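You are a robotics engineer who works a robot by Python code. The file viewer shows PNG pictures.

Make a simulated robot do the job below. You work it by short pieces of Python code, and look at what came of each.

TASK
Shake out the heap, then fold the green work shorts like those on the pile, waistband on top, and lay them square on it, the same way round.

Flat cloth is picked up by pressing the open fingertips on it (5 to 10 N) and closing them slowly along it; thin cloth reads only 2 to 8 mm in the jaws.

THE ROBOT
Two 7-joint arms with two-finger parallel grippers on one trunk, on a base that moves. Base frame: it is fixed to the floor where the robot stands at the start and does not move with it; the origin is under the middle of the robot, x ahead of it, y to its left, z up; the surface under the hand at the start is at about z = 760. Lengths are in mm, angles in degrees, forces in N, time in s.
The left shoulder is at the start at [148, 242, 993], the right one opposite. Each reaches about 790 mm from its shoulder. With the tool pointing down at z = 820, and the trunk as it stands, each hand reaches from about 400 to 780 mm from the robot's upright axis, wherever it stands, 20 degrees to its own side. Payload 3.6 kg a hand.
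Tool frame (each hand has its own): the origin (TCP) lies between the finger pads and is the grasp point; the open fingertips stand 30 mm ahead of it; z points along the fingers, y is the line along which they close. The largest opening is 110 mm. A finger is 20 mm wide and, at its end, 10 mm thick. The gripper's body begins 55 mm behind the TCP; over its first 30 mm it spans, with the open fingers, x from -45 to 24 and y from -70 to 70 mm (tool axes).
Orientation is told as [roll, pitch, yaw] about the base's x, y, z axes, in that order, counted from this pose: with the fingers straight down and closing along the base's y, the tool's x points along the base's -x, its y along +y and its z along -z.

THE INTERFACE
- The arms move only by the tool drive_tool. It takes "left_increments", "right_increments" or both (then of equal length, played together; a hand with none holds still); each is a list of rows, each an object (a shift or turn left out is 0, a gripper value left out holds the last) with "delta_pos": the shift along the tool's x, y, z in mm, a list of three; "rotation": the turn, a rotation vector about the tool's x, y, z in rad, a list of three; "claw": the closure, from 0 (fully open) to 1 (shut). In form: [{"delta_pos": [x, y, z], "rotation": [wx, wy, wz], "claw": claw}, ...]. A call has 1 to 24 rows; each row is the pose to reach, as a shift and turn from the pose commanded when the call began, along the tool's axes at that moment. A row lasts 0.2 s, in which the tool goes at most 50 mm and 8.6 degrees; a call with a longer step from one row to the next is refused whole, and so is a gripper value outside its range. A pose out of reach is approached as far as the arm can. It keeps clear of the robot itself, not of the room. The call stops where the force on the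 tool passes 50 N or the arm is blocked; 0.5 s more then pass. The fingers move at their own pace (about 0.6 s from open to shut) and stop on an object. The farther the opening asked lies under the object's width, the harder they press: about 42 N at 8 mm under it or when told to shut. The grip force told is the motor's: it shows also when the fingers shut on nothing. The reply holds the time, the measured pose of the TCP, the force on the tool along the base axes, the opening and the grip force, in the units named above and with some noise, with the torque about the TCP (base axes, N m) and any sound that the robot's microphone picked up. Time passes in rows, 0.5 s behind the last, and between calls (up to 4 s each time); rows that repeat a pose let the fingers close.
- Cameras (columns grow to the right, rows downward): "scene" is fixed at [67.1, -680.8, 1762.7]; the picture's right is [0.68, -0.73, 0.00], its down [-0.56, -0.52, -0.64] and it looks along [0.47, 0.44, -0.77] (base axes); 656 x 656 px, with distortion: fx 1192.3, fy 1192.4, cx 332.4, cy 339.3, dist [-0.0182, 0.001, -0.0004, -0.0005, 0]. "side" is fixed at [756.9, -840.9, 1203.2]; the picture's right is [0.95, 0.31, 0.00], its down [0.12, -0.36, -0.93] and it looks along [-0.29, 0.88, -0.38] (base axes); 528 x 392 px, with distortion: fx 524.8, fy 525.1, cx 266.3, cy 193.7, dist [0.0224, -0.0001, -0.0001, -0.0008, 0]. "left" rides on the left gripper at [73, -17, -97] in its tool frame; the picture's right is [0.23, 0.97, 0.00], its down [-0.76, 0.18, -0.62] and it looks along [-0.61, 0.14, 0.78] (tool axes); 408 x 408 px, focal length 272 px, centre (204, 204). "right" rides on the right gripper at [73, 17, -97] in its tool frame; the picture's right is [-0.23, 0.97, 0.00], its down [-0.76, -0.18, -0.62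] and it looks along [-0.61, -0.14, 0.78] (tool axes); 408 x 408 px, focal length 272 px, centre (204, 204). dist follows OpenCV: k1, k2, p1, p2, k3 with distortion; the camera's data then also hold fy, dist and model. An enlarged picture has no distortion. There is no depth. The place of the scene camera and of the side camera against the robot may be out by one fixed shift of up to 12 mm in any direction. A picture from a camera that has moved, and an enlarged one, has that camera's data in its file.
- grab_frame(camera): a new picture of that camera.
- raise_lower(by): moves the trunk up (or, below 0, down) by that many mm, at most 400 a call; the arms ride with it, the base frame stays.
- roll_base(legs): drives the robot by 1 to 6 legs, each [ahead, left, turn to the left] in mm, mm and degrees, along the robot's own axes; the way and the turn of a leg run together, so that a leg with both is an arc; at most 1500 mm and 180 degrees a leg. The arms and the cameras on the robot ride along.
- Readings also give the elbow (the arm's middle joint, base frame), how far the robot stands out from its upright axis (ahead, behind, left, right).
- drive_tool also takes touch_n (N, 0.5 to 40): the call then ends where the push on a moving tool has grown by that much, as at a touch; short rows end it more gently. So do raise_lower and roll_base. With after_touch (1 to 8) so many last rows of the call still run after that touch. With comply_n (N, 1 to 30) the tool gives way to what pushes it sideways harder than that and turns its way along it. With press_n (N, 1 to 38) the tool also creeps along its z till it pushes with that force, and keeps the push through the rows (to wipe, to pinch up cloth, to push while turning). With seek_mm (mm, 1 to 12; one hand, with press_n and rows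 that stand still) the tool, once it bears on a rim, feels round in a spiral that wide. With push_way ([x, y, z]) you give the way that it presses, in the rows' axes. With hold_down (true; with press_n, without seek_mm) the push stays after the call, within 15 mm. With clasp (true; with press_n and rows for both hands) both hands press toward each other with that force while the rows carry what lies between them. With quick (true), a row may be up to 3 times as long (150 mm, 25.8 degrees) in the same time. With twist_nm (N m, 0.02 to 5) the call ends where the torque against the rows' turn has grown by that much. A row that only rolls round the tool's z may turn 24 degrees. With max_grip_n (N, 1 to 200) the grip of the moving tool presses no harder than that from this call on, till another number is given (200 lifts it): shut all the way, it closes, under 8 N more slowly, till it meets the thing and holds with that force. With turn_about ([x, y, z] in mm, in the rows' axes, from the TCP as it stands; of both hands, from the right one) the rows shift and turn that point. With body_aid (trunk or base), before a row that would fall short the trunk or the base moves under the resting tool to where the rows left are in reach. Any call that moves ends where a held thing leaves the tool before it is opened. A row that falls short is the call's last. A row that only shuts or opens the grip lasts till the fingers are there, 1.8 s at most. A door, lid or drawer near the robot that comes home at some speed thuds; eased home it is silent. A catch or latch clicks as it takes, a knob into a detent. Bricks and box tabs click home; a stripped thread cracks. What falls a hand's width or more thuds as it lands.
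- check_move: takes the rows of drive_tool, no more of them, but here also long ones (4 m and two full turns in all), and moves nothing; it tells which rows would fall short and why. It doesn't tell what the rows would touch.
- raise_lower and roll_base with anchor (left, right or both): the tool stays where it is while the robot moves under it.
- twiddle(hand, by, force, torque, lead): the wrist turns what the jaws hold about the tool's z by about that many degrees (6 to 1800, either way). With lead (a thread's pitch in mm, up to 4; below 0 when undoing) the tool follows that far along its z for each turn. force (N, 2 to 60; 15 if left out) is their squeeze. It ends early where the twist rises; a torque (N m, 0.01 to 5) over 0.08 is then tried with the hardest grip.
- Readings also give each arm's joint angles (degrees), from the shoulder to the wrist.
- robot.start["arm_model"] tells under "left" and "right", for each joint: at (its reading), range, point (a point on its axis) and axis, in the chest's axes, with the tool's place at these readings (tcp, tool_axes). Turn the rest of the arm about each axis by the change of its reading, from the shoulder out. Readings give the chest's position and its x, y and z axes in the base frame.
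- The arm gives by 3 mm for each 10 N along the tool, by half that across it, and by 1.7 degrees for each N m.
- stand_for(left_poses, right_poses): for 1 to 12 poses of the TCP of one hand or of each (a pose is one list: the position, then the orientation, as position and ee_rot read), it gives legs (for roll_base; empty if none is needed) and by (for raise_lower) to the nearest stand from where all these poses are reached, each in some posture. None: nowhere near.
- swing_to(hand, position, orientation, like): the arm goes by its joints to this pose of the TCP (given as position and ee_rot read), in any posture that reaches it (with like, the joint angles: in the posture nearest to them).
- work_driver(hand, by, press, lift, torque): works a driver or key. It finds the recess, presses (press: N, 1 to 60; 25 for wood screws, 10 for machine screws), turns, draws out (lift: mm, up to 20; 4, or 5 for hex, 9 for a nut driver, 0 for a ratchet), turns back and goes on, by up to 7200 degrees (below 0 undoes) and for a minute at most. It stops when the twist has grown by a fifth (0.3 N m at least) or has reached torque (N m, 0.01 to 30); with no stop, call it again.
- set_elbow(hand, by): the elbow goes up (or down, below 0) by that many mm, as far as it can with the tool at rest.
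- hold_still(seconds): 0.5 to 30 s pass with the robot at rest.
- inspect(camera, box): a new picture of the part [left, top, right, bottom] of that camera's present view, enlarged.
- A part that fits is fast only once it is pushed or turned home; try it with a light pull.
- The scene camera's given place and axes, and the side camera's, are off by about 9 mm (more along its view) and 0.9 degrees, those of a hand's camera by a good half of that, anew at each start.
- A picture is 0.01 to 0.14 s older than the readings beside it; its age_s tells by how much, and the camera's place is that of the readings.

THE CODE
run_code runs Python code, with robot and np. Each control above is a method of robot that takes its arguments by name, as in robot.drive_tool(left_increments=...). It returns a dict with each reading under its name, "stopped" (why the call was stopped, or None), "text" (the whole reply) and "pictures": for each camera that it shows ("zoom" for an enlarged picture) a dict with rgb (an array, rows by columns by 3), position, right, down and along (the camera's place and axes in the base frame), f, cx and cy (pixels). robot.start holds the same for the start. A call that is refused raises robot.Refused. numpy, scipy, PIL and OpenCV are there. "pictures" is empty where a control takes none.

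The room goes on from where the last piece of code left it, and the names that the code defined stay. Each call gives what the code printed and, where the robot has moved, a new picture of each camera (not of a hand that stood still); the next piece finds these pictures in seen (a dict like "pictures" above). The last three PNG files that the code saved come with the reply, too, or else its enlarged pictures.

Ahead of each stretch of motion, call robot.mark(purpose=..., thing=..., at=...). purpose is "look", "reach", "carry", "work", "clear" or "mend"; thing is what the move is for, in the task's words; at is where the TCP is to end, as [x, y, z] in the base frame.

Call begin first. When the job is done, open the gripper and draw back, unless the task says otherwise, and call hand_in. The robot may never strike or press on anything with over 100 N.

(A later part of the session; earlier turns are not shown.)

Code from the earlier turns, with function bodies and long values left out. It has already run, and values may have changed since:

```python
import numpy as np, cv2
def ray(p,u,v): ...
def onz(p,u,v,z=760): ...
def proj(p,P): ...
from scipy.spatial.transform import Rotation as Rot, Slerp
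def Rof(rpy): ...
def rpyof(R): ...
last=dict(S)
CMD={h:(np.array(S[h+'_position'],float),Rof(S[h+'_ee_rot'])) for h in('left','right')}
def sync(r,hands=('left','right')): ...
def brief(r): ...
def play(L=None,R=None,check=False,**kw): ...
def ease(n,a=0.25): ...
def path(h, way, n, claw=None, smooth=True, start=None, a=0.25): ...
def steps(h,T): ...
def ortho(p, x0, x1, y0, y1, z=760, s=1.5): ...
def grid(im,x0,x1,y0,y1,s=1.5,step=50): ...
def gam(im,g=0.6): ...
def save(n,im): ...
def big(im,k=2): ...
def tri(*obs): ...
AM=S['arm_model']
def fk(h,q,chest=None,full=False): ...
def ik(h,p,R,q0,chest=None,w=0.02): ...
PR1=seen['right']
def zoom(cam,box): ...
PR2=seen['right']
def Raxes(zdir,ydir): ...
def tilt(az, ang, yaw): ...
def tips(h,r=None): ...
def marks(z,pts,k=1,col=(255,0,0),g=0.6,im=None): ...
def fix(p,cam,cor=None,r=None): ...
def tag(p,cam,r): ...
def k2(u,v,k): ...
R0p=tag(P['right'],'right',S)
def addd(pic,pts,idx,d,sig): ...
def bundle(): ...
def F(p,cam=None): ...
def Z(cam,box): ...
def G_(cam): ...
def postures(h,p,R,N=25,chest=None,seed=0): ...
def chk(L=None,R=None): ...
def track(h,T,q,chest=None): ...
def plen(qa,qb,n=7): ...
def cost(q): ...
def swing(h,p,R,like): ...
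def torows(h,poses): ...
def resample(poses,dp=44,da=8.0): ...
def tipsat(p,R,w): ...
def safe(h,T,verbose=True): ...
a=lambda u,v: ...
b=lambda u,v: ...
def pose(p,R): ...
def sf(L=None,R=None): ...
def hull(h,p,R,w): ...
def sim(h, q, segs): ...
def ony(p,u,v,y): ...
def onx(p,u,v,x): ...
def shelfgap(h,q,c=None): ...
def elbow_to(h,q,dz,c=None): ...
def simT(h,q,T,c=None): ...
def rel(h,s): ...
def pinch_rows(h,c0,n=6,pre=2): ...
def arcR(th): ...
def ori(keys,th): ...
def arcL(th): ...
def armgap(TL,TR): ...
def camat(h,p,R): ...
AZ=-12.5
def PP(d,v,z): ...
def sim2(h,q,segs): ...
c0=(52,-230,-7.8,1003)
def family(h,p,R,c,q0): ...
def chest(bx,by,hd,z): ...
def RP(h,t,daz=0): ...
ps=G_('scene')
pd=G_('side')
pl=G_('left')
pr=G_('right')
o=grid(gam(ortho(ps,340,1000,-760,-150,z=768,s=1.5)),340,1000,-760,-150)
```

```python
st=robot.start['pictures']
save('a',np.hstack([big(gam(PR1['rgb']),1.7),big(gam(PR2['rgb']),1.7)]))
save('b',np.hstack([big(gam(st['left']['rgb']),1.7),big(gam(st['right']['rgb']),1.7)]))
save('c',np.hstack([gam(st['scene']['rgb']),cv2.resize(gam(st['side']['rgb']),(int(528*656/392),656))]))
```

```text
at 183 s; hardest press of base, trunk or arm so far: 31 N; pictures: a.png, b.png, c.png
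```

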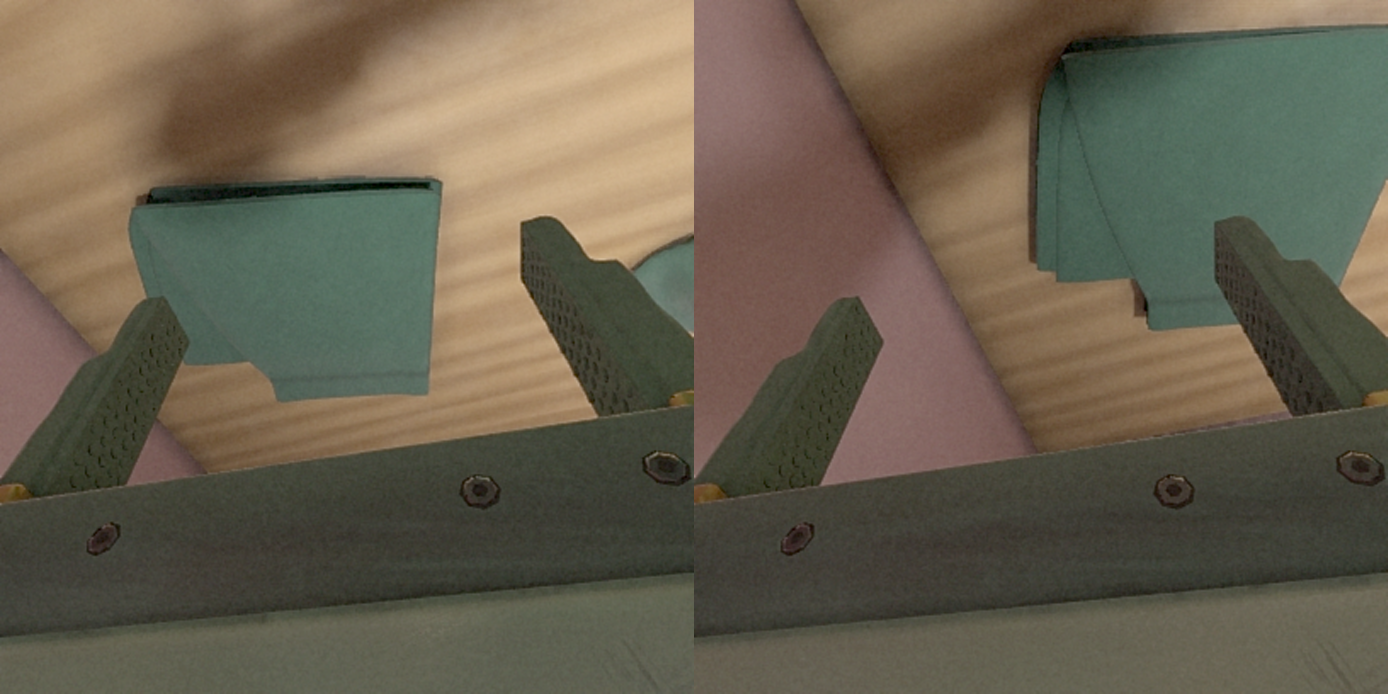

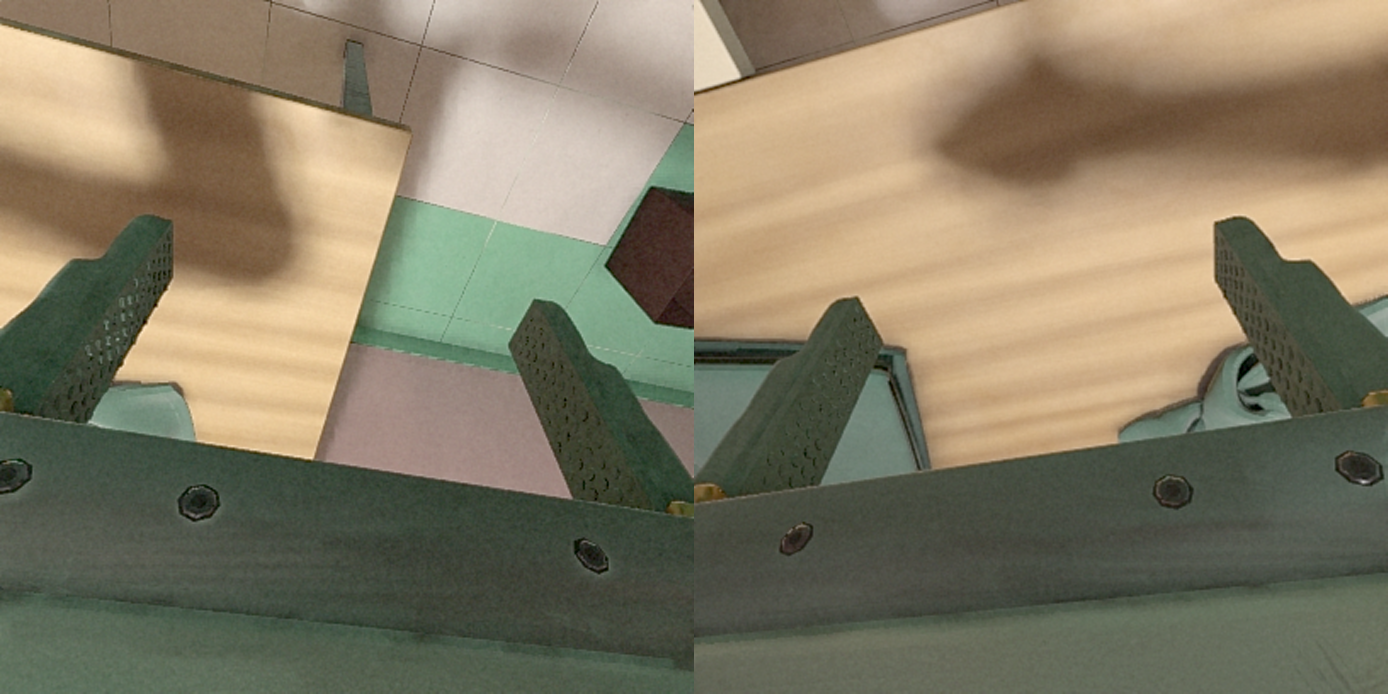

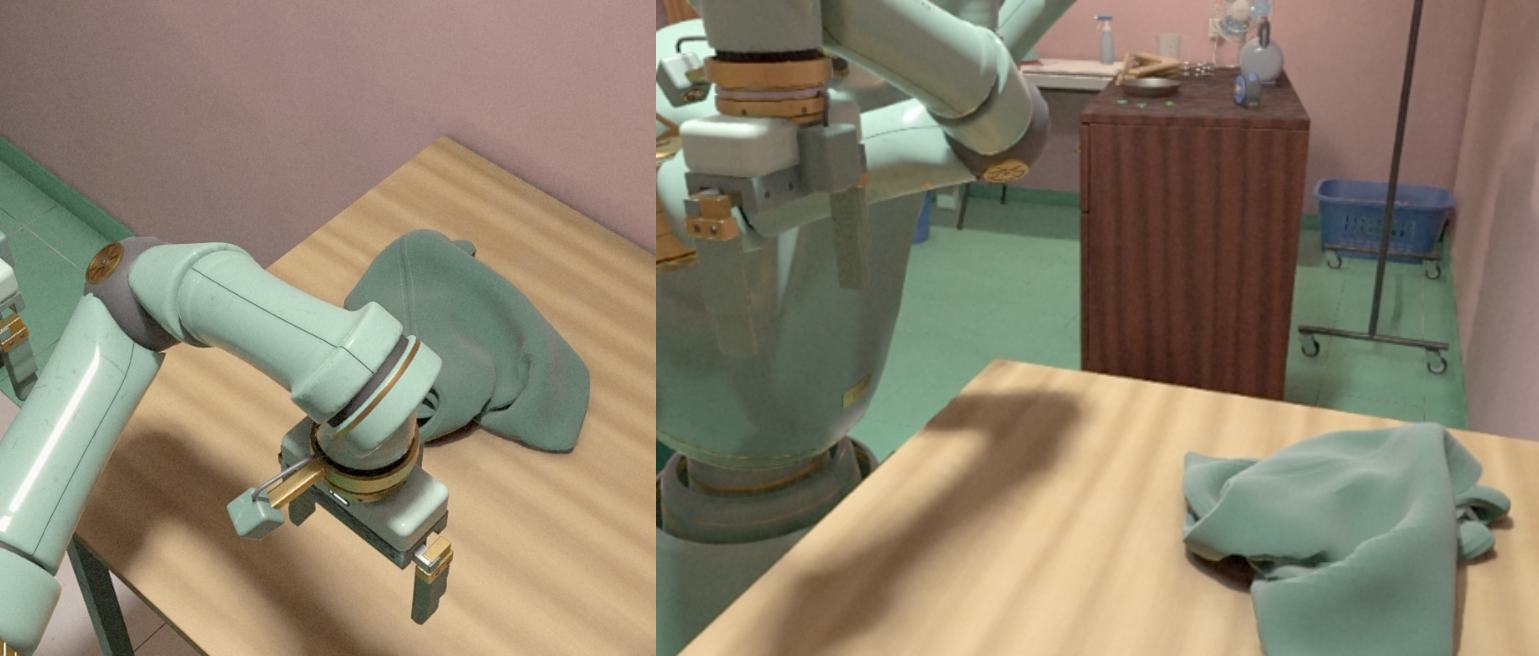

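```python
found=[]
def walk(name,v,d=0):
    if isinstance(v,dict):
        if 'rgb' in v and 'position' in v:
            found.append((name,v));return
        if d<3:
            for k,x in list(v.items()): walk(f'{name}[{k!r}]',x,d+1)
    elif isinstance(v,(list,tuple)) and d<3 and len(v)<200:
        for i,x in enumerate(v): walk(f'{name}[{i}]',x,d+1)
for k,v in list(globals().items()):
    if k in('found','pics','__builtins__') or k.startswith('__'): continue
    walk(k,v)
seenp=set()
for n,v in found:
    key=(tuple(np.round(v['position'],-1)),tuple(np.round(v['along'],1)))
    if key in seenp: continue
    seenp.add(key)
    uv=proj(v,[[250,-600,300],[250,-575,760]]);Z_=(np.array([250,-600,300])-v['position'])@np.array(v['along'])
    print(n,np.round(v['position']),np.round(v['along'],2),uv.round().tolist(),round(Z_))
import os;print(os.listdir('.'))
```

```text
seen['scene'] [  67. -681. 1763.] [ 0.47  0.44 -0.77] [[394.0, 1095.0], [393.0, 979.0]] 1243
seen['right'] [ 756. -551.  922.] [ 0.52  0.61 -0.6 ] [[2854.0, -707.0], [-550.0, 170.0]] 78
seen['left'] [ 511. -189.  994.] [ 0.63 -0.59 -0.51] [[-64.0, -175.0], [-463.0, -113.0]] 429
seen['side'] [ 757. -841. 1203.] [-0.29  0.88 -0.38] [[-49.0, 730.0], [-124.0, 444.0]] 698
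S['pictures']['right'] [ 341. -377. 1110.] [ 0.6  -0.13 -0.79] [[98.0, -31.0], [-31.0, -72.0]] 613
S['pictures']['left'] [ 277.  -29. 1094.] [ 0.6   0.14 -0.78] [[-80.0, -117.0], [-646.0, -330.0]] 525
v [ 767. -838. 1201.] [-0.29  0.88 -0.38] [[-56.0, 714.0], [-130.0, 432.0]] 705
PR1 [ 386. -604. 1193.] [ 0.65 -0.18 -0.74] [[179.0, -131.0], [181.0, -273.0]] 569
PR2 [ 436. -837. 1192.] [ 0.65 -0.18 -0.74] [[290.0, -229.0], [546.0, -668.0]] 494
zl [ 671. -138. 1015.] [ 0.81  0.24 -0.54] [[1982.0, 10188.0], [688.0, 1691.0]] -67
B [  77. -681. 1761.] [ 0.47  0.44 -0.76] [[395.0, 1109.0], [392.0, 994.0]] 1234
C [397. -26. 975.] [ 0.34  0.14 -0.93] [[-500.0, -206.0], [-4234.0, -2289.0]] 496
CLmid [ 367. -310. 1089.] [ 0.56 -0.11 -0.82] [[194.0, -58.0], [54.0, -205.0]] 611
ZL [ 403. -375. 1018.] [ 0.56 -0.14 -0.82] [[261.0, -113.0], [41.0, -543.0]] 535
ZR [ 777. -558. 1031.] [-0.12  0.43 -0.89] [[504.0, 590.0], [471.0, 1104.0]] 700
ZRh [ 630. -586. 1000.] [-0.33  0.53 -0.78] [[41.0, -229.0], [749.0, 454.0]] 666
['now.json', '.link', '.new', 'a.png', '.mark', 'c.png', '.shown', 'printed.txt', 'pics', 'o.png', 'b.png']
at 183 s; hardest press of base, trunk or arm so far: 31 N; pictures: none, as the robot has not moved
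```

```python
p=R0p
im=big(gam(p['rgb'][0:80,0:220],0.45),6)
for P_ in ([340,-575,760],[340,-575,0],[300,-575,760],[300,-575,0],[320,-600,0],[320,-600,400],[250,-500,0],[300,-500,0],[300,-700,0]):
    u,v=proj(p,P_)[0];print(P_,round(u),round(v))
save('a',im)
for uv in((0,0),(12,0),(30,44),(36,42),(18,0),(100,0),(180,0)):
    print(uv,onz(p,*uv,760).round(),onz(p,*uv,0).round())
```

```text
[340, -575, 760] 29 40
[340, -575, 0] 145 7
[300, -575, 760] 5 -4
[300, -575, 0] 140 -8
[320, -600, 0] 135 2
[320, -600, 400] 98 8
[250, -500, 0] 157 -35
[300, -500, 0] 163 -14
[300, -700, 0] 104 3
(0, 0) [ 302. -582.  760.] [  217. -1028.     0.]
(12, 0) [ 305. -570.  760.] [ 226. -990.    0.]
(30, 44) [ 344. -576.  760.] [  350. -1008.     0.]
(36, 42) [ 344. -568.  760.] [ 349. -984.    0.]
(18, 0) [ 306. -564.  760.] [ 230. -970.    0.]
(100, 0) [ 325. -482.  760.] [ 290. -710.    0.]
(180, 0) [ 343. -402.  760.] [ 348. -456.    0.]
at 183 s; hardest press of base, trunk or arm so far: 31 N; pictures: a.png
```

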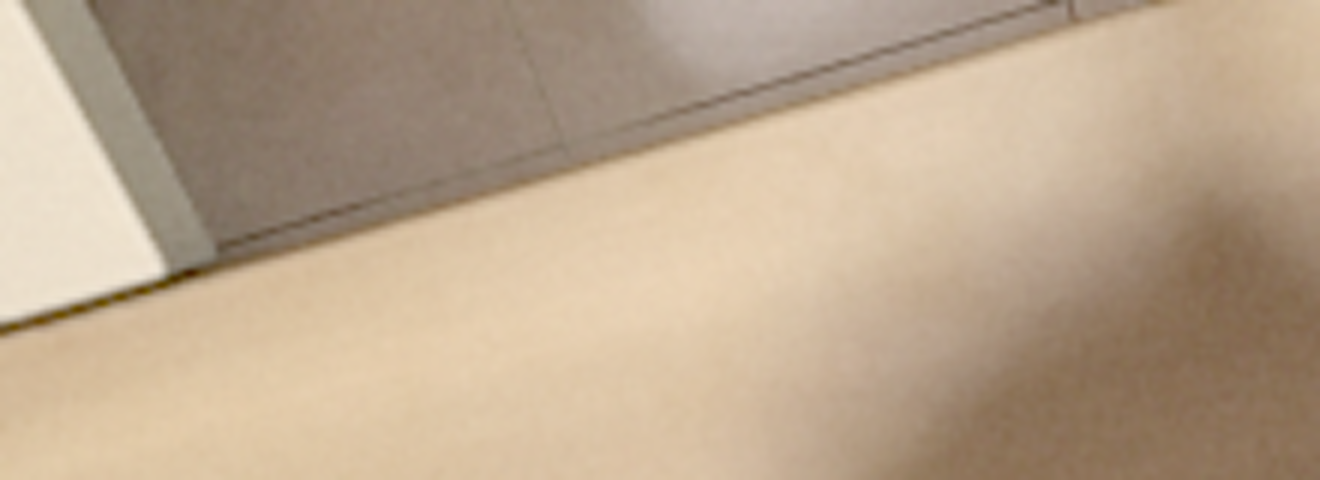

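```python
ql=np.array(last['left_joint angles']);qr=np.array(last['right_joint angles'])
print(AM['left']['range'],AM['right']['range'])
c0=(51.6,-229.8,-7.8,1002.3)
for c1 in [(65,-295,-25,920),(51.6,-229.8,-7.8,920)]:
  print('stand',c1)
  c2=(65,-295,-25,920)
  for h,q,y,v,dz in(('left',ql,-285,15,-10),('right',qr,-525,252,0)):
    yaw=-88.5 if h=='left' else 91.5
    Rv=Rof([0,0,yaw])
    segs=[(CMD[h][0],CMD[h][1],c0),((588,y,900),Rv,(c1[0],c1[1],c1[2],1002.3)),((588,y,797),Rv,c1),((600,y,900),tilt(1.5,20,yaw),c1),((690,y,1090),tilt(1.5,55,yaw),c1),
      (PP(245,v,1090),RP(h,75,dz),c2),(PP(258,v,1050),RP(h,75,dz),c2),(PP(120,v,930),RP(h,64),c2),(PP(60,v,875),RP(h,58),c2),(PP(-2,v,830),RP(h,54),c2),(PP(-50,v,870),RP(h,54),c2)]
    sim2(h,q,segs)
```

```text
[[-66.0, 170.0], [-23.0, 147.0], [-147.0, 147.0], [2.0, 144.0], [-164.0, 164.0], [-164.0, 164.0], [-172.0, 172.0]] [[-66.0, 170.0], [-23.0, 147.0], [-147.0, 147.0], [2.0, 144.0], [-164.0, 164.0], [-164.0, 164.0], [-172.0, 172.0]]
stand (65, -295, -25, 920)
   left [ 588 -285  900] [ 129.   56.  -91.  124.  145. -118.   44.] err 0.0 el [ 575.    2. 1054.] zmin 1054 shelf 594
   left [ 588 -285  797] [ 131.   59.  -90.  131.  143. -116.   48.] err 0.0 el [597.   3. 957.] zmin 957 shelf 595
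   left [ 600 -285  900] [ 151.   55.  -90.  132.  150. -128.   58.] err 0.0 el [ 581.   -6. 1026.] zmin 968 shelf 567
   left [ 690 -285 1090] [ 161.   48.  -84.  113.  135. -146.   48.] err 0.0 el [ 565.  -29. 1076.] zmin 1040 shelf 562
   left [ 814. -639. 1090.] [138.  -3. -79.  48.  60. -79.  -9.] err 0.1 el [ 570. -311. 1030.] zmin 1030 shelf 485
   left [ 827. -641. 1050.] [134.  -1. -81.  52.  57. -77.  -6.] err 0.0 el [ 582. -307. 1009.] zmin 1009 shelf 488
   left [ 692. -612.  930.] [ 128.    2.  -84.   86.   80. -124.   41.] err 0.0 el [ 598. -297.  975.] zmin 975 shelf 376
   left [ 634. -599.  875.] [ 127.    1.  -89.   97.   93. -133.   59.] err 0.0 el [ 597. -301.  970.] zmin 970 shelf 344
   left [ 573. -585.  830.] [ 130.   -2.  -95.  105.  104. -136.   75.] err 0.0 el [ 586. -316.  979.] zmin 971 shelf 316
   left [ 526. -575.  870.] [ 141.   -5.  -94.  108.  118. -136.   82.] err 0.0 el [ 558. -323. 1037.] zmin 989 shelf 278
   right [ 588 -525  900] [ 134.    6. -104.   78.  -97.  101.  101.] err 0.0 el [ 361. -703. 1109.] zmin 1050 shelf 98
   right [ 588 -525  797] [ 137.    8. -102.   87.  -99.   99.  109.] err 0.0 el [ 385. -729. 1015.] zmin 1015 shelf 98
   right [ 600 -525  900] [ 146.   14.  -95.   95. -105.   94.  117.] err 0.0 el [ 348. -747. 1064.] zmin 1024 shelf 96
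   right [ 690 -525 1090] [ 155.   10.  -88.   77. -117.   79.  117.] err 0.0 el [ 334. -716. 1106.] zmin 1074 shelf 91
   right [ 763. -870. 1090.] [ 138.   27.  -85.   51. -117.   48.   97.] err 0.0 el [ 321. -807. 1021.] zmin 1021 shelf 63
   right [ 776. -873. 1050.] [ 134.   27.  -85.   52. -119.   43.  101.] err 0.0 el [ 325. -812. 1001.] zmin 1001 shelf 77
   right [ 641. -843.  930.] [ 132.   55.  -92.  102. -138.   57.  124.] err 0.0 el [ 201. -888.  964.] zmin 964 shelf 42
   right [ 582. -830.  875.] [ 130.   64.  -94.  115. -140.   61.  127.] err 0.0 el [ 156. -899.  948.] zmin 948 shelf 35
   right [ 522. -817.  830.] [ 128.   73.  -97.  128. -144.   64.  129.] err 0.0 el [ 108. -901.  932.] zmin 932 shelf 36
   right [ 475. -806.  870.] [ 135.   80.  -93.  136. -137.   71.  123.] err 0.0 el [  67. -896.  935.] zmin 933 shelf 34
stand (51.6, -229.8, -7.8, 920)
   left [ 588 -285  900] [ 123.   15.  -88.   92.  141. -116.   36.] err 0.0 el [ 5.370e+02 -1.000e+00  1.062e+03] zmin 1062 shelf 603
   left [ 588 -285  797] [ 127.   16.  -88.  100.  138. -114.   41.] err 0.0 el [569.   3. 966.] zmin 966 shelf 603
   left [ 600 -285  900] [ 142.   15.  -87.  103.  137. -119.   47.] err 0.0 el [5.430e+02 1.000e+00 1.046e+03] zmin 981 shelf 567
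   left [ 690 -285 1090] [ 152.   11.  -80.   85.  113. -127.   32.] err 0.0 el [ 513.  -19. 1097.] zmin 1061 shelf 562
   left [ 814. -639. 1090.] [140.  -2. -84.  48.  64. -77.  -7.] err 0.0 el [ 568. -308. 1039.] zmin 1039 shelf 485
   left [ 827. -641. 1050.] [137.  -1. -87.  52.  61. -75.  -4.] err 0.0 el [ 579. -304. 1020.] zmin 1020 shelf 488
   left [ 692. -612.  930.] [ 134.    2.  -92.   86.   83. -118.   42.] err 0.0 el [ 592. -293. 1004.] zmin 1004 shelf 376
   left [ 634. -599.  875.] [ 134.    1.  -96.   97.   94. -124.   58.] err 0.0 el [ 589. -298. 1002.] zmin 1002 shelf 344
   left [ 573. -585.  830.] [ 136.   -3. -100.  105.  103. -126.   73.] err 0.0 el [ 577. -316. 1008.] zmin 1003 shelf 316
   left [ 526. -575.  870.] [ 146.   -6.  -97.  108.  116. -128.   79.] err 0.0 el [ 547. -321. 1058.] zmin 1017 shelf 278
   right [ 588 -525  900] [ 140.   42. -113.   99. -101.  102.  101.] err 0.0 el [ 363. -706. 1108.] zmin 1052 shelf 151
   right [ 588 -525  797] [ 144.   46. -111.  108. -103.  101.  107.] err 0.0 el [ 381. -725. 1011.] zmin 1011 shelf 152
   right [ 600 -525  900] [ 155.   51. -105.  113. -108.   99.  111.] err 0.0 el [ 341. -738. 1041.] zmin 1017 shelf 135
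   right [ 690 -525 1090] [ 161.   44.  -96.   96. -118.   85.  112.] err 0.0 el [ 343. -711. 1081.] zmin 1050 shelf 133
   right [ 763. -870. 1090.] [ 139.   27.  -88.   51. -115.   46.   98.] err 0.0 el [ 319. -806. 1025.] zmin 1025 shelf 73
   right [ 776. -873. 1050.] [ 135.   27.  -88.   52. -117.   42.  102.] err 0.0 el [ 324. -812. 1005.] zmin 1005 shelf 75
   right [ 641. -843.  930.] [ 134.   55.  -95.  102. -137.   55.  125.] err 0.0 el [ 200. -887.  970.] zmin 970 shelf 36
   right [ 582. -830.  875.] [ 133.   64.  -98.  115. -140.   60.  128.] err 0.0 el [ 156. -898.  954.] zmin 954 shelf 29
   right [ 522. -817.  830.] [ 131.   73. -100.  128. -144.   63.  130.] err 0.0 el [ 108. -901.  937.] zmin 937 shelf 30
   right [ 475. -806.  870.] [ 138.   80.  -97.  136. -137.   70.  123.] err 0.0 el [  67. -896.  938.] zmin 937 shelf 33
at 183 s; hardest press of base, trunk or arm so far: 31 N; pictures: none, as the robot has not moved
```

```python
RL=Rof([0,0,-88.2]);RR_=Rof([0,0,91.8])
TL=path('left',[((586,-286,902),RL)],9,claw=0.45)
TR=path('right',[((730,-500,893),tilt(0,20,93.5)),((593.5,-523,900),RR_)],9,claw=[1.0,0.6,0.45,0.45])
ok=safe('left',TL) and safe('right',TR);print(armgap(TL,TR));t=chk(TL,TR);print(t)
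if ok and 'every row' in t:
    robot.mark(purpose='reach',thing='green work shorts, both ends of the cross-fold line',at=[590,-405,797])
    r=play(TL,TR)
    ps=G_('scene');pd=G_('side');pl=G_('left');pr=G_('right')
    a=grid(gam(ortho(pl,440,740,-620,-220,z=766,s=2)),440,740,-620,-220,s=2,step=25)
    b=grid(gam(ortho(pr,440,740,-620,-220,z=766,s=2)),440,740,-620,-220,s=2,step=25)
    save('o',np.hstack([a,b]))
```

```text
left steps (np.float64(5.5), np.float64(5.7)) elbow zmin 1065.0 end [ 537.   -2. 1065.] wrist zmin 1092.0 q end [ 124.   15.  -89.   92.  141. -116.   36.] ik err 0.0 bad []
right steps (np.float64(32.9), np.float64(4.8)) elbow zmin 1042.0 end [ 367. -703. 1108.] wrist zmin 1016.0 q end [ 140.   41. -113.   98. -101.  102.  101.] ik err 0.0 bad []
[274, 271, 269, 264, 257, 249, 242, 238, 237]
every row is in reach
t 185.4 stopped None
  left [585.9, -285.5, 897.5] [-0.4, 0.6, -88.4] F [0.3, -0.1, 0.0] w 60.5 g 0.2 q [123.9, 14.7, -89.5, 92.3, 141.2, -115.0, 35.6] el [537.0, -3.0, 1065.2]
  right [594.4, -520.3, 898.4] [0.1, 0.1, 92.0] F [0.9, 0.0, -0.2] w 59.8 g 0.0 q [139.7, 40.1, -112.9, 97.7, -100.4, 101.3, 100.8] el [369.0, -701.0, 1108.8]
  left joints allow a turn about the tool's z of: [240.0, -170.0] | right joints allow a turn about the tool's z of: [70.0, -270.0] | trunk travel left (down, up): [-117.0, 646.0] | robot x, y, heading: [51.6, -229.8, -7.8] | stands out: [640.0, 310.0, 350.0, 500.0] | chest position: [181.0, -249.0, 1002.3] | hardest press of base, trunk or arm so far: 31 N | stops so far: 1
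at 185 s; hardest press of base, trunk or arm so far: 31 N; pictures: scene, right, left, side, o.png
```

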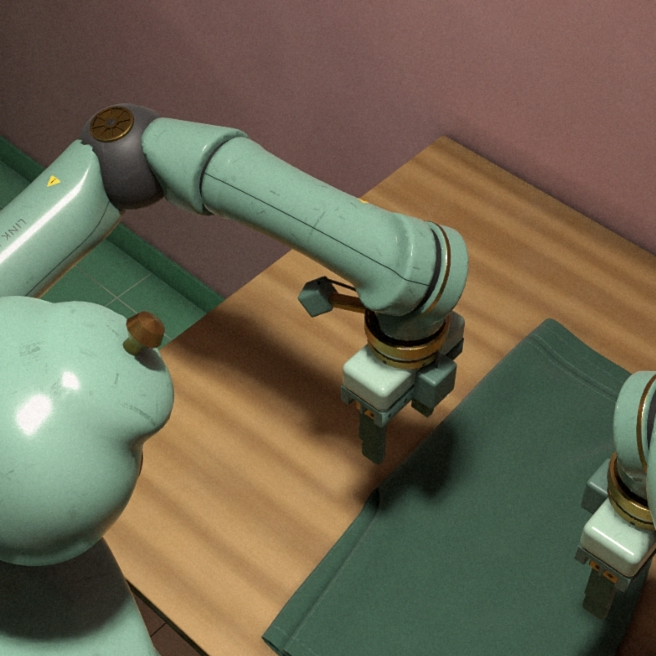

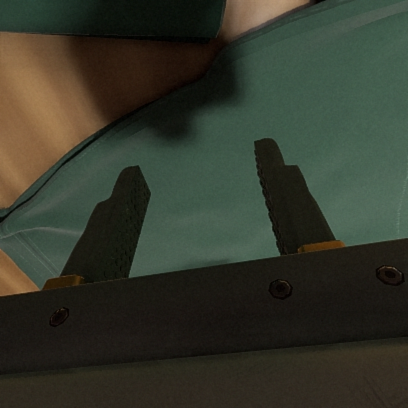

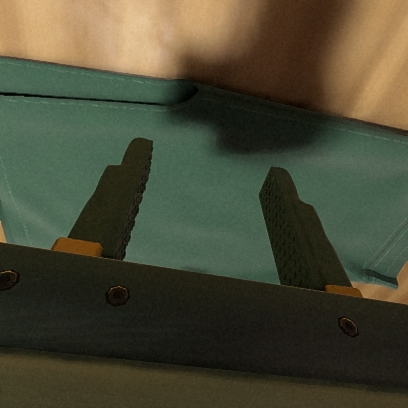

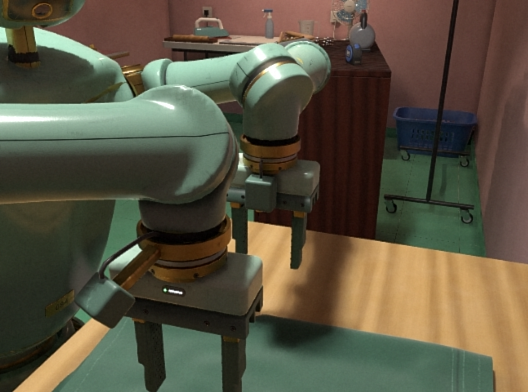

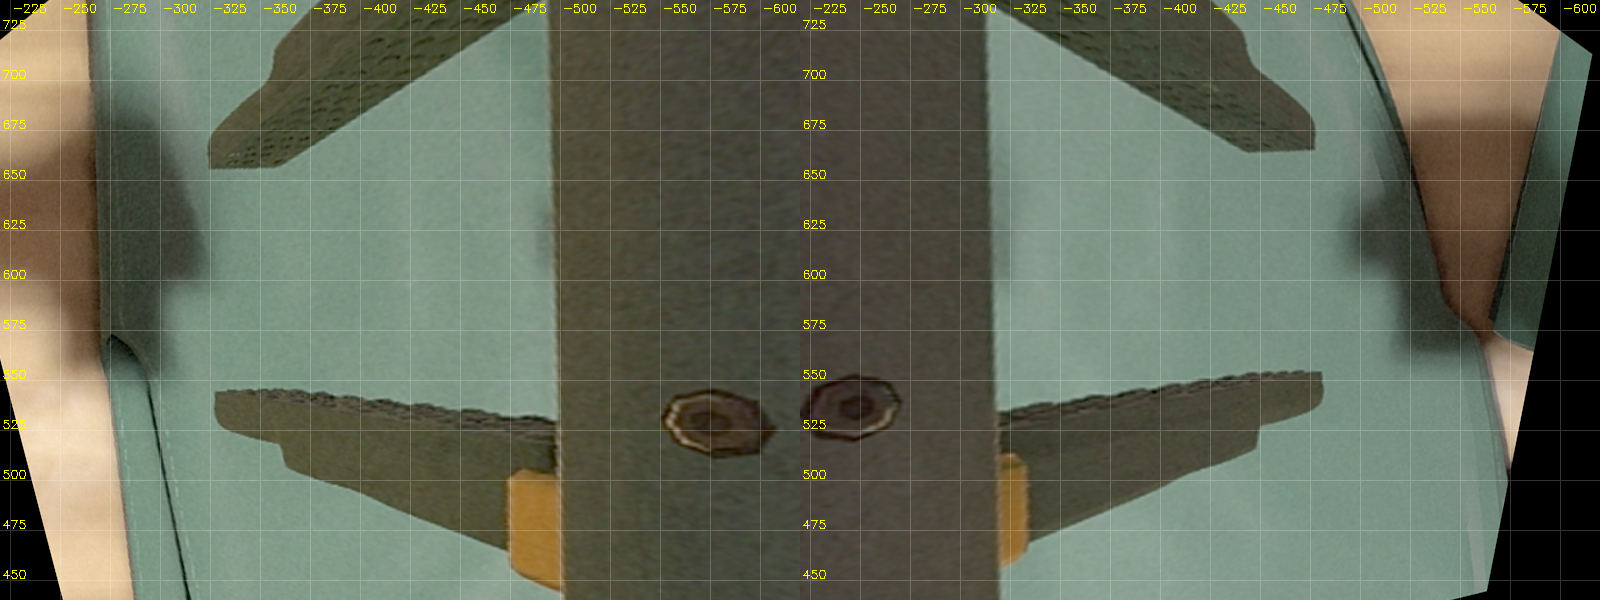

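```python
zr=Z('right',[110,0,310,200]);zl=Z('left',[100,30,280,210])
a=grid(gam(ortho(zl,520,680,-350,-230,z=766,s=5),0.5),520,680,-350,-230,s=5,step=20)
b=grid(gam(ortho(zr,520,680,-590,-470,z=766,s=5),0.5),520,680,-590,-470,s=5,step=20)
save('o',np.hstack([a,b]))
a=grid(gam(ortho(pl,360,900,-520,-230,z=766,s=1.6)),360,900,-520,-230,s=1.6,step=50)
b=grid(gam(ortho(pr,360,900,-620,-330,z=766,s=1.6)),360,900,-620,-330,s=1.6,step=50)
c=grid(gam(ortho(ps,360,900,-600,-230,z=766,s=1.6)),360,900,-600,-230,s=1.6,step=50)
save('a',np.hstack([a,b,c]))
```

```text
at 185 s; hardest press of base, trunk or arm so far: 31 N; pictures: o.png, a.png
```

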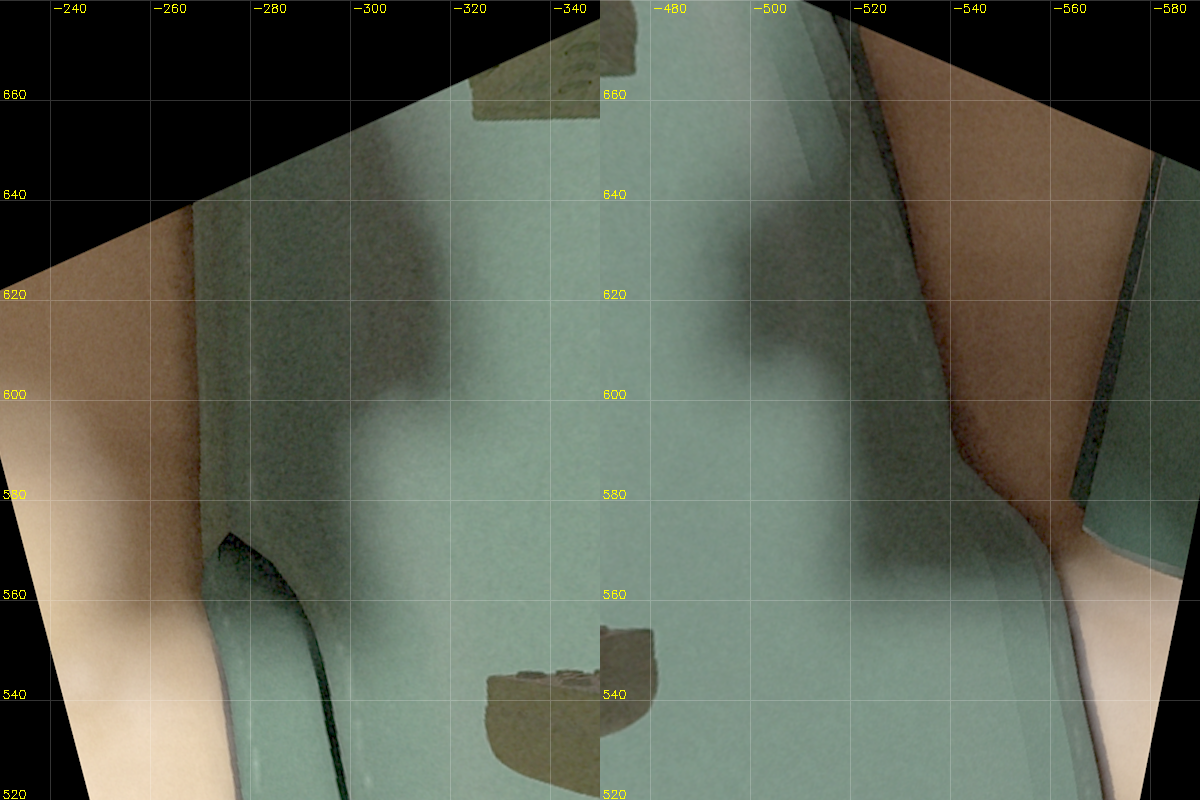

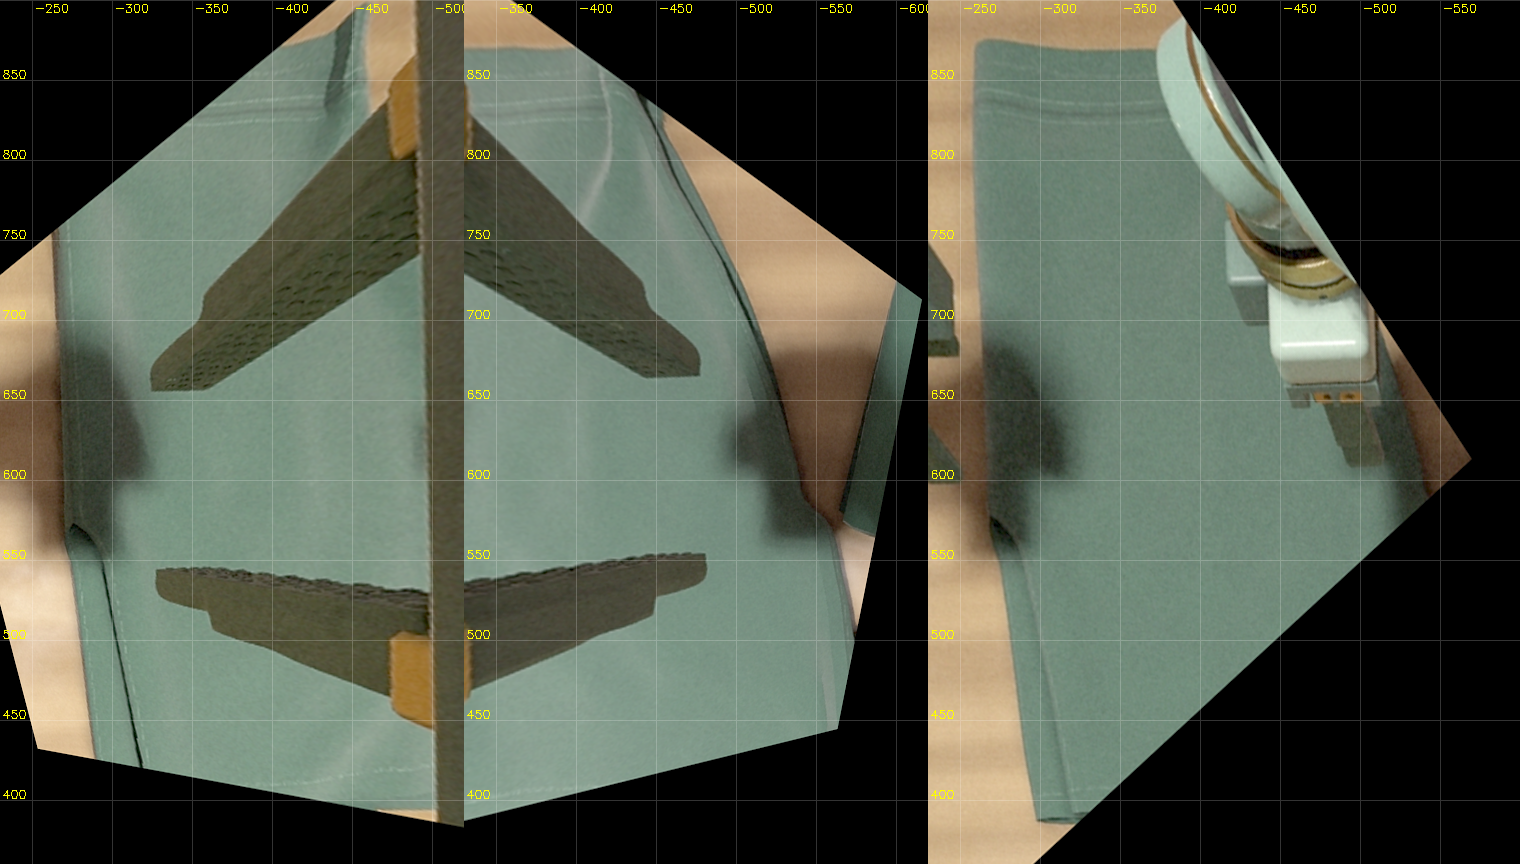

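```python
robot.mark(purpose='reach',thing='green work shorts, both ends of the cross-fold line',at=[590,-405,816])
r=robot.raise_lower(by=-82);sync(r);brief(r)
```

```text
t 186.9 stopped None
  left [584.3, -285.2, 816.9] [-0.2, 0.4, -88.4] F [-0.4, -0.2, -0.5] w 60.5 g 0.0 q [137.8, 16.3, -95.5, 101.6, 142.2, -105.2, 36.5] el [566.1, 2.0, 1016.0]
  right [593.8, -520.5, 817.8] [0.2, 0.4, 91.9] F [0.0, 0.4, 0.2] w 59.8 g 0.0 q [134.2, 46.6, -93.4, 107.4, -116.0, 117.0, 102.1] el [399.9, -732.0, 978.0]
  trunk travel left (down, up): [-35.0, 728.0] | robot x, y, heading: [51.5, -229.8, -7.8] | stands out: [630.0, 310.0, 350.0, 520.0] | chest position: [219.8, -254.1, 922.1] | hardest press of base, trunk or arm so far: 31 N | stops so far: 1
at 187 s; hardest press of base, trunk or arm so far: 31 N; pictures: scene, right, left, side
```

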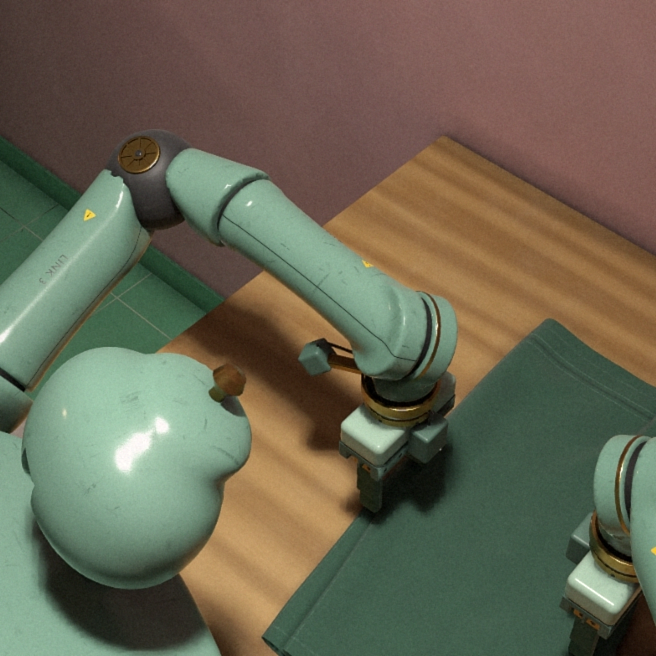

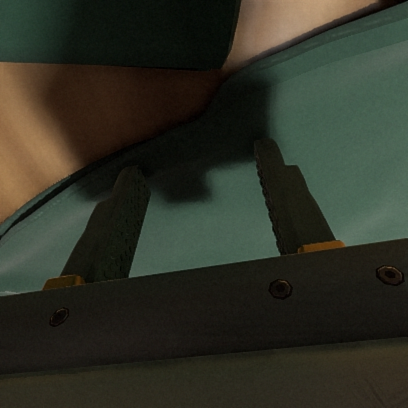

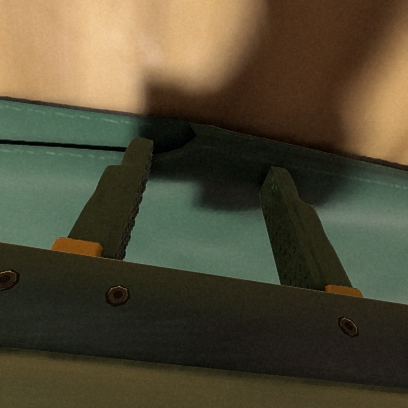

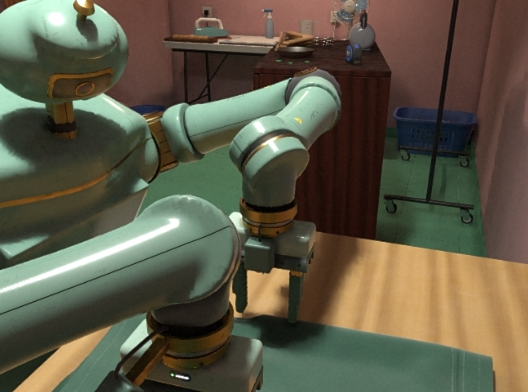

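```python
robot.mark(purpose='reach',thing='green work shorts, both ends of the cross-fold line',at=[590,-406,797])
TL=path('left',[((586,-293.5,799),CMD['left'][1])],3,claw=0.45)
TR=path('right',[((593.5,-518.5,799),CMD['right'][1])],3,claw=0.45)
assert safe('left',TL) and safe('right',TR)
r=play(TL,TR)
robot.mark(purpose='work',thing='pinch up the green work shorts on the cross-fold line',at=[590,-406,794])
PL_=pinch_rows('left',0.45,n=8,pre=3)[:-1];PR_=pinch_rows('right',0.45,n=8,pre=3)[:-1]
r=play(PL_,PR_,press_n=8)
zr=Z('right',[110,60,310,260]);zl=Z('left',[110,60,310,260])
save('a',np.hstack([big(gam(zl['rgb'],0.5),1.7),big(gam(zr['rgb'],0.5),1.7)]))
```

```text
left steps (np.float64(8.1), np.float64(0.0)) elbow zmin 1003.0 end [ 570.   -6. 1003.] wrist zmin 989.0 q end [ 135.   15.  -96.  101.  139. -104.   36.] ik err 0.0 bad []
right steps (np.float64(7.7), np.float64(0.0)) elbow zmin 967.0 end [ 402. -732.  967.] wrist zmin 989.0 q end [ 132.   47.  -94.  108. -117.  115.  104.] ik err 0.0 bad []
t 187.8 stopped None
  left [586.9, -293.2, 798.3] [-0.3, 0.5, -88.4] F [-0.3, -0.4, 2.2] w 60.5 g 0.1 q [135.5, 14.9, -96.2, 100.8, 139.3, -103.8, 36.3] el [570.1, -5.7, 1004.0]
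  right [593.9, -518.6, 798.1] [0.0, 0.1, 91.9] F [0.6, -0.1, 1.0] w 59.8 g 0.0 q [131.5, 47.0, -93.3, 108.8, -116.9, 114.4, 104.2] el [401.1, -733.9, 966.0]
  left joints allow a turn about the tool's z of: [250.0, -170.0] | right joints allow a turn about the tool's z of: [90.0, -280.0] | trunk travel left (down, up): [-35.0, 728.0] | robot x, y, heading: [51.6, -229.8, -7.8] | stands out: [630.0, 310.0, 350.0, 520.0] | chest position: [220.3, -254.4, 921.8] | hardest press of base, trunk or arm so far: 31 N | stops so far: 1
t 191.4 stopped None
  left [586.6, -293.1, 795.8] [0.1, 0.5, -88.6] F [1.4, -1.4, 8.8] w 15.0 g 5.3 q [135.1, 14.9, -96.3, 100.9, 138.5, -103.6, 36.1] el [570.9, -6.0, 1002.1]
  right [592.8, -517.9, 796.3] [0.2, 0.0, 91.8] F [-0.3, -0.1, 8.8] w 15.0 g 7.2 q [131.1, 47.0, -93.2, 108.8, -117.0, 114.3, 104.5] el [401.7, -733.9, 965.1]
  left joints allow a turn about the tool's z of: [250.0, -170.0] | right joints allow a turn about the tool's z of: [90.0, -280.0] | trunk travel left (down, up): [-35.0, 728.0] | robot x, y, heading: [51.6, -229.8, -7.8] | stands out: [630.0, 310.0, 350.0, 520.0] | chest position: [219.3, -254.1, 922.1] | hardest press of base, trunk or arm so far: 31 N | stops so far: 1
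at 191 s; hardest press of base, trunk or arm so far: 31 N; pictures: scene, right, left, side, a.png
```

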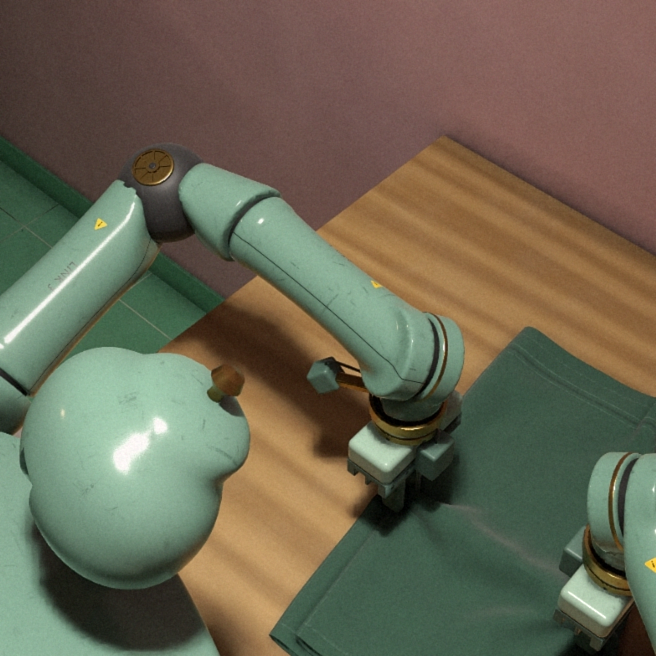

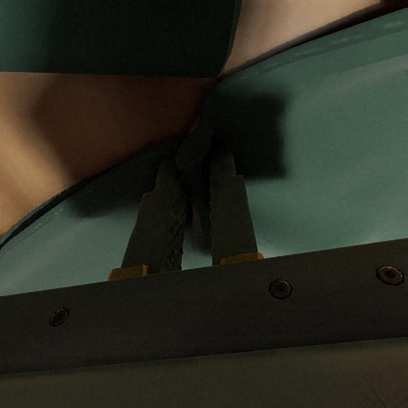

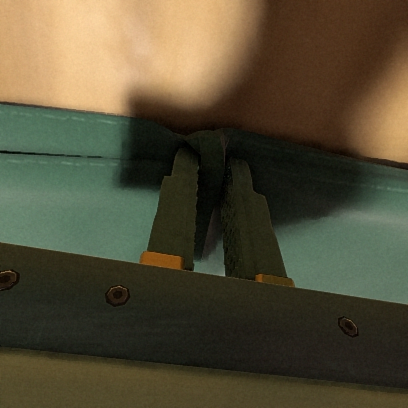

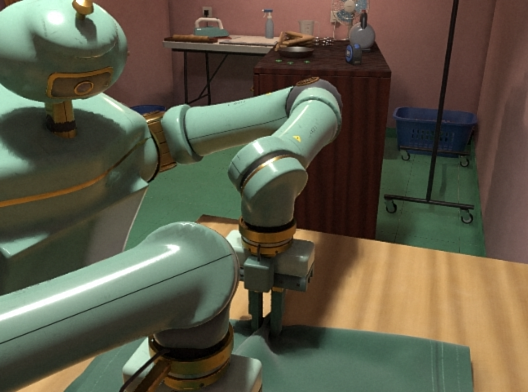

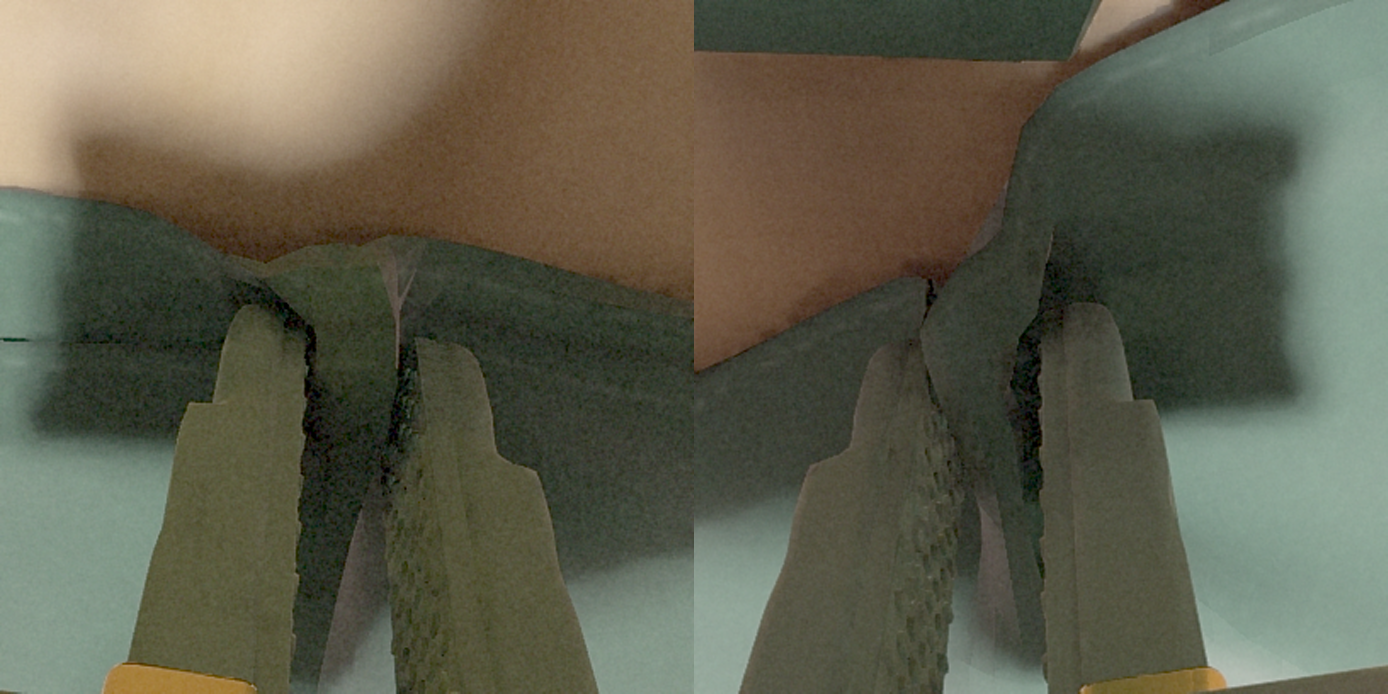

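```python
r=play([(CMD['left'][0],CMD['left'][1],1.0)],[(CMD['right'][0],CMD['right'][1],1.0)])
ps2=G_('scene');pl2=G_('left');pr2=G_('right')
a=grid(gam(ortho(ps,360,900,-600,-230,z=766,s=1.6)),360,900,-600,-230,s=1.6,step=50)
c=grid(gam(ortho(ps2,360,900,-600,-230,z=766,s=1.6)),360,900,-600,-230,s=1.6,step=50)
save('a',np.hstack([a,c]))
```

```text
t 196.7 stopped None
  left [586.6, -293.0, 796.0] [-0.1, 0.2, -88.7] F [1.4, -0.8, 7.9] w 8.2 g 37.0 q [135.0, 15.0, -96.1, 101.0, 138.5, -103.5, 35.9] el [571.0, -4.9, 1001.0]
  right [593.4, -517.9, 797.1] [0.2, 0.0, 91.8] F [0.0, 0.0, 8.0] w 8.2 g 17.4 q [131.1, 47.0, -93.2, 108.7, -116.9, 114.3, 104.4] el [402.0, -733.1, 965.3]
  left joints allow a turn about the tool's z of: [250.0, -170.0] | right joints allow a turn about the tool's z of: [90.0, -280.0] | trunk travel left (down, up): [-35.0, 728.0] | robot x, y, heading: [51.6, -229.8, -7.8] | stands out: [630.0, 310.0, 350.0, 520.0] | chest position: [219.4, -254.0, 922.0] | hardest press of base, trunk or arm so far: 31 N | stops so far: 1
at 197 s; hardest press of base, trunk or arm so far: 31 N; pictures: scene, right, left, side, a.png
```

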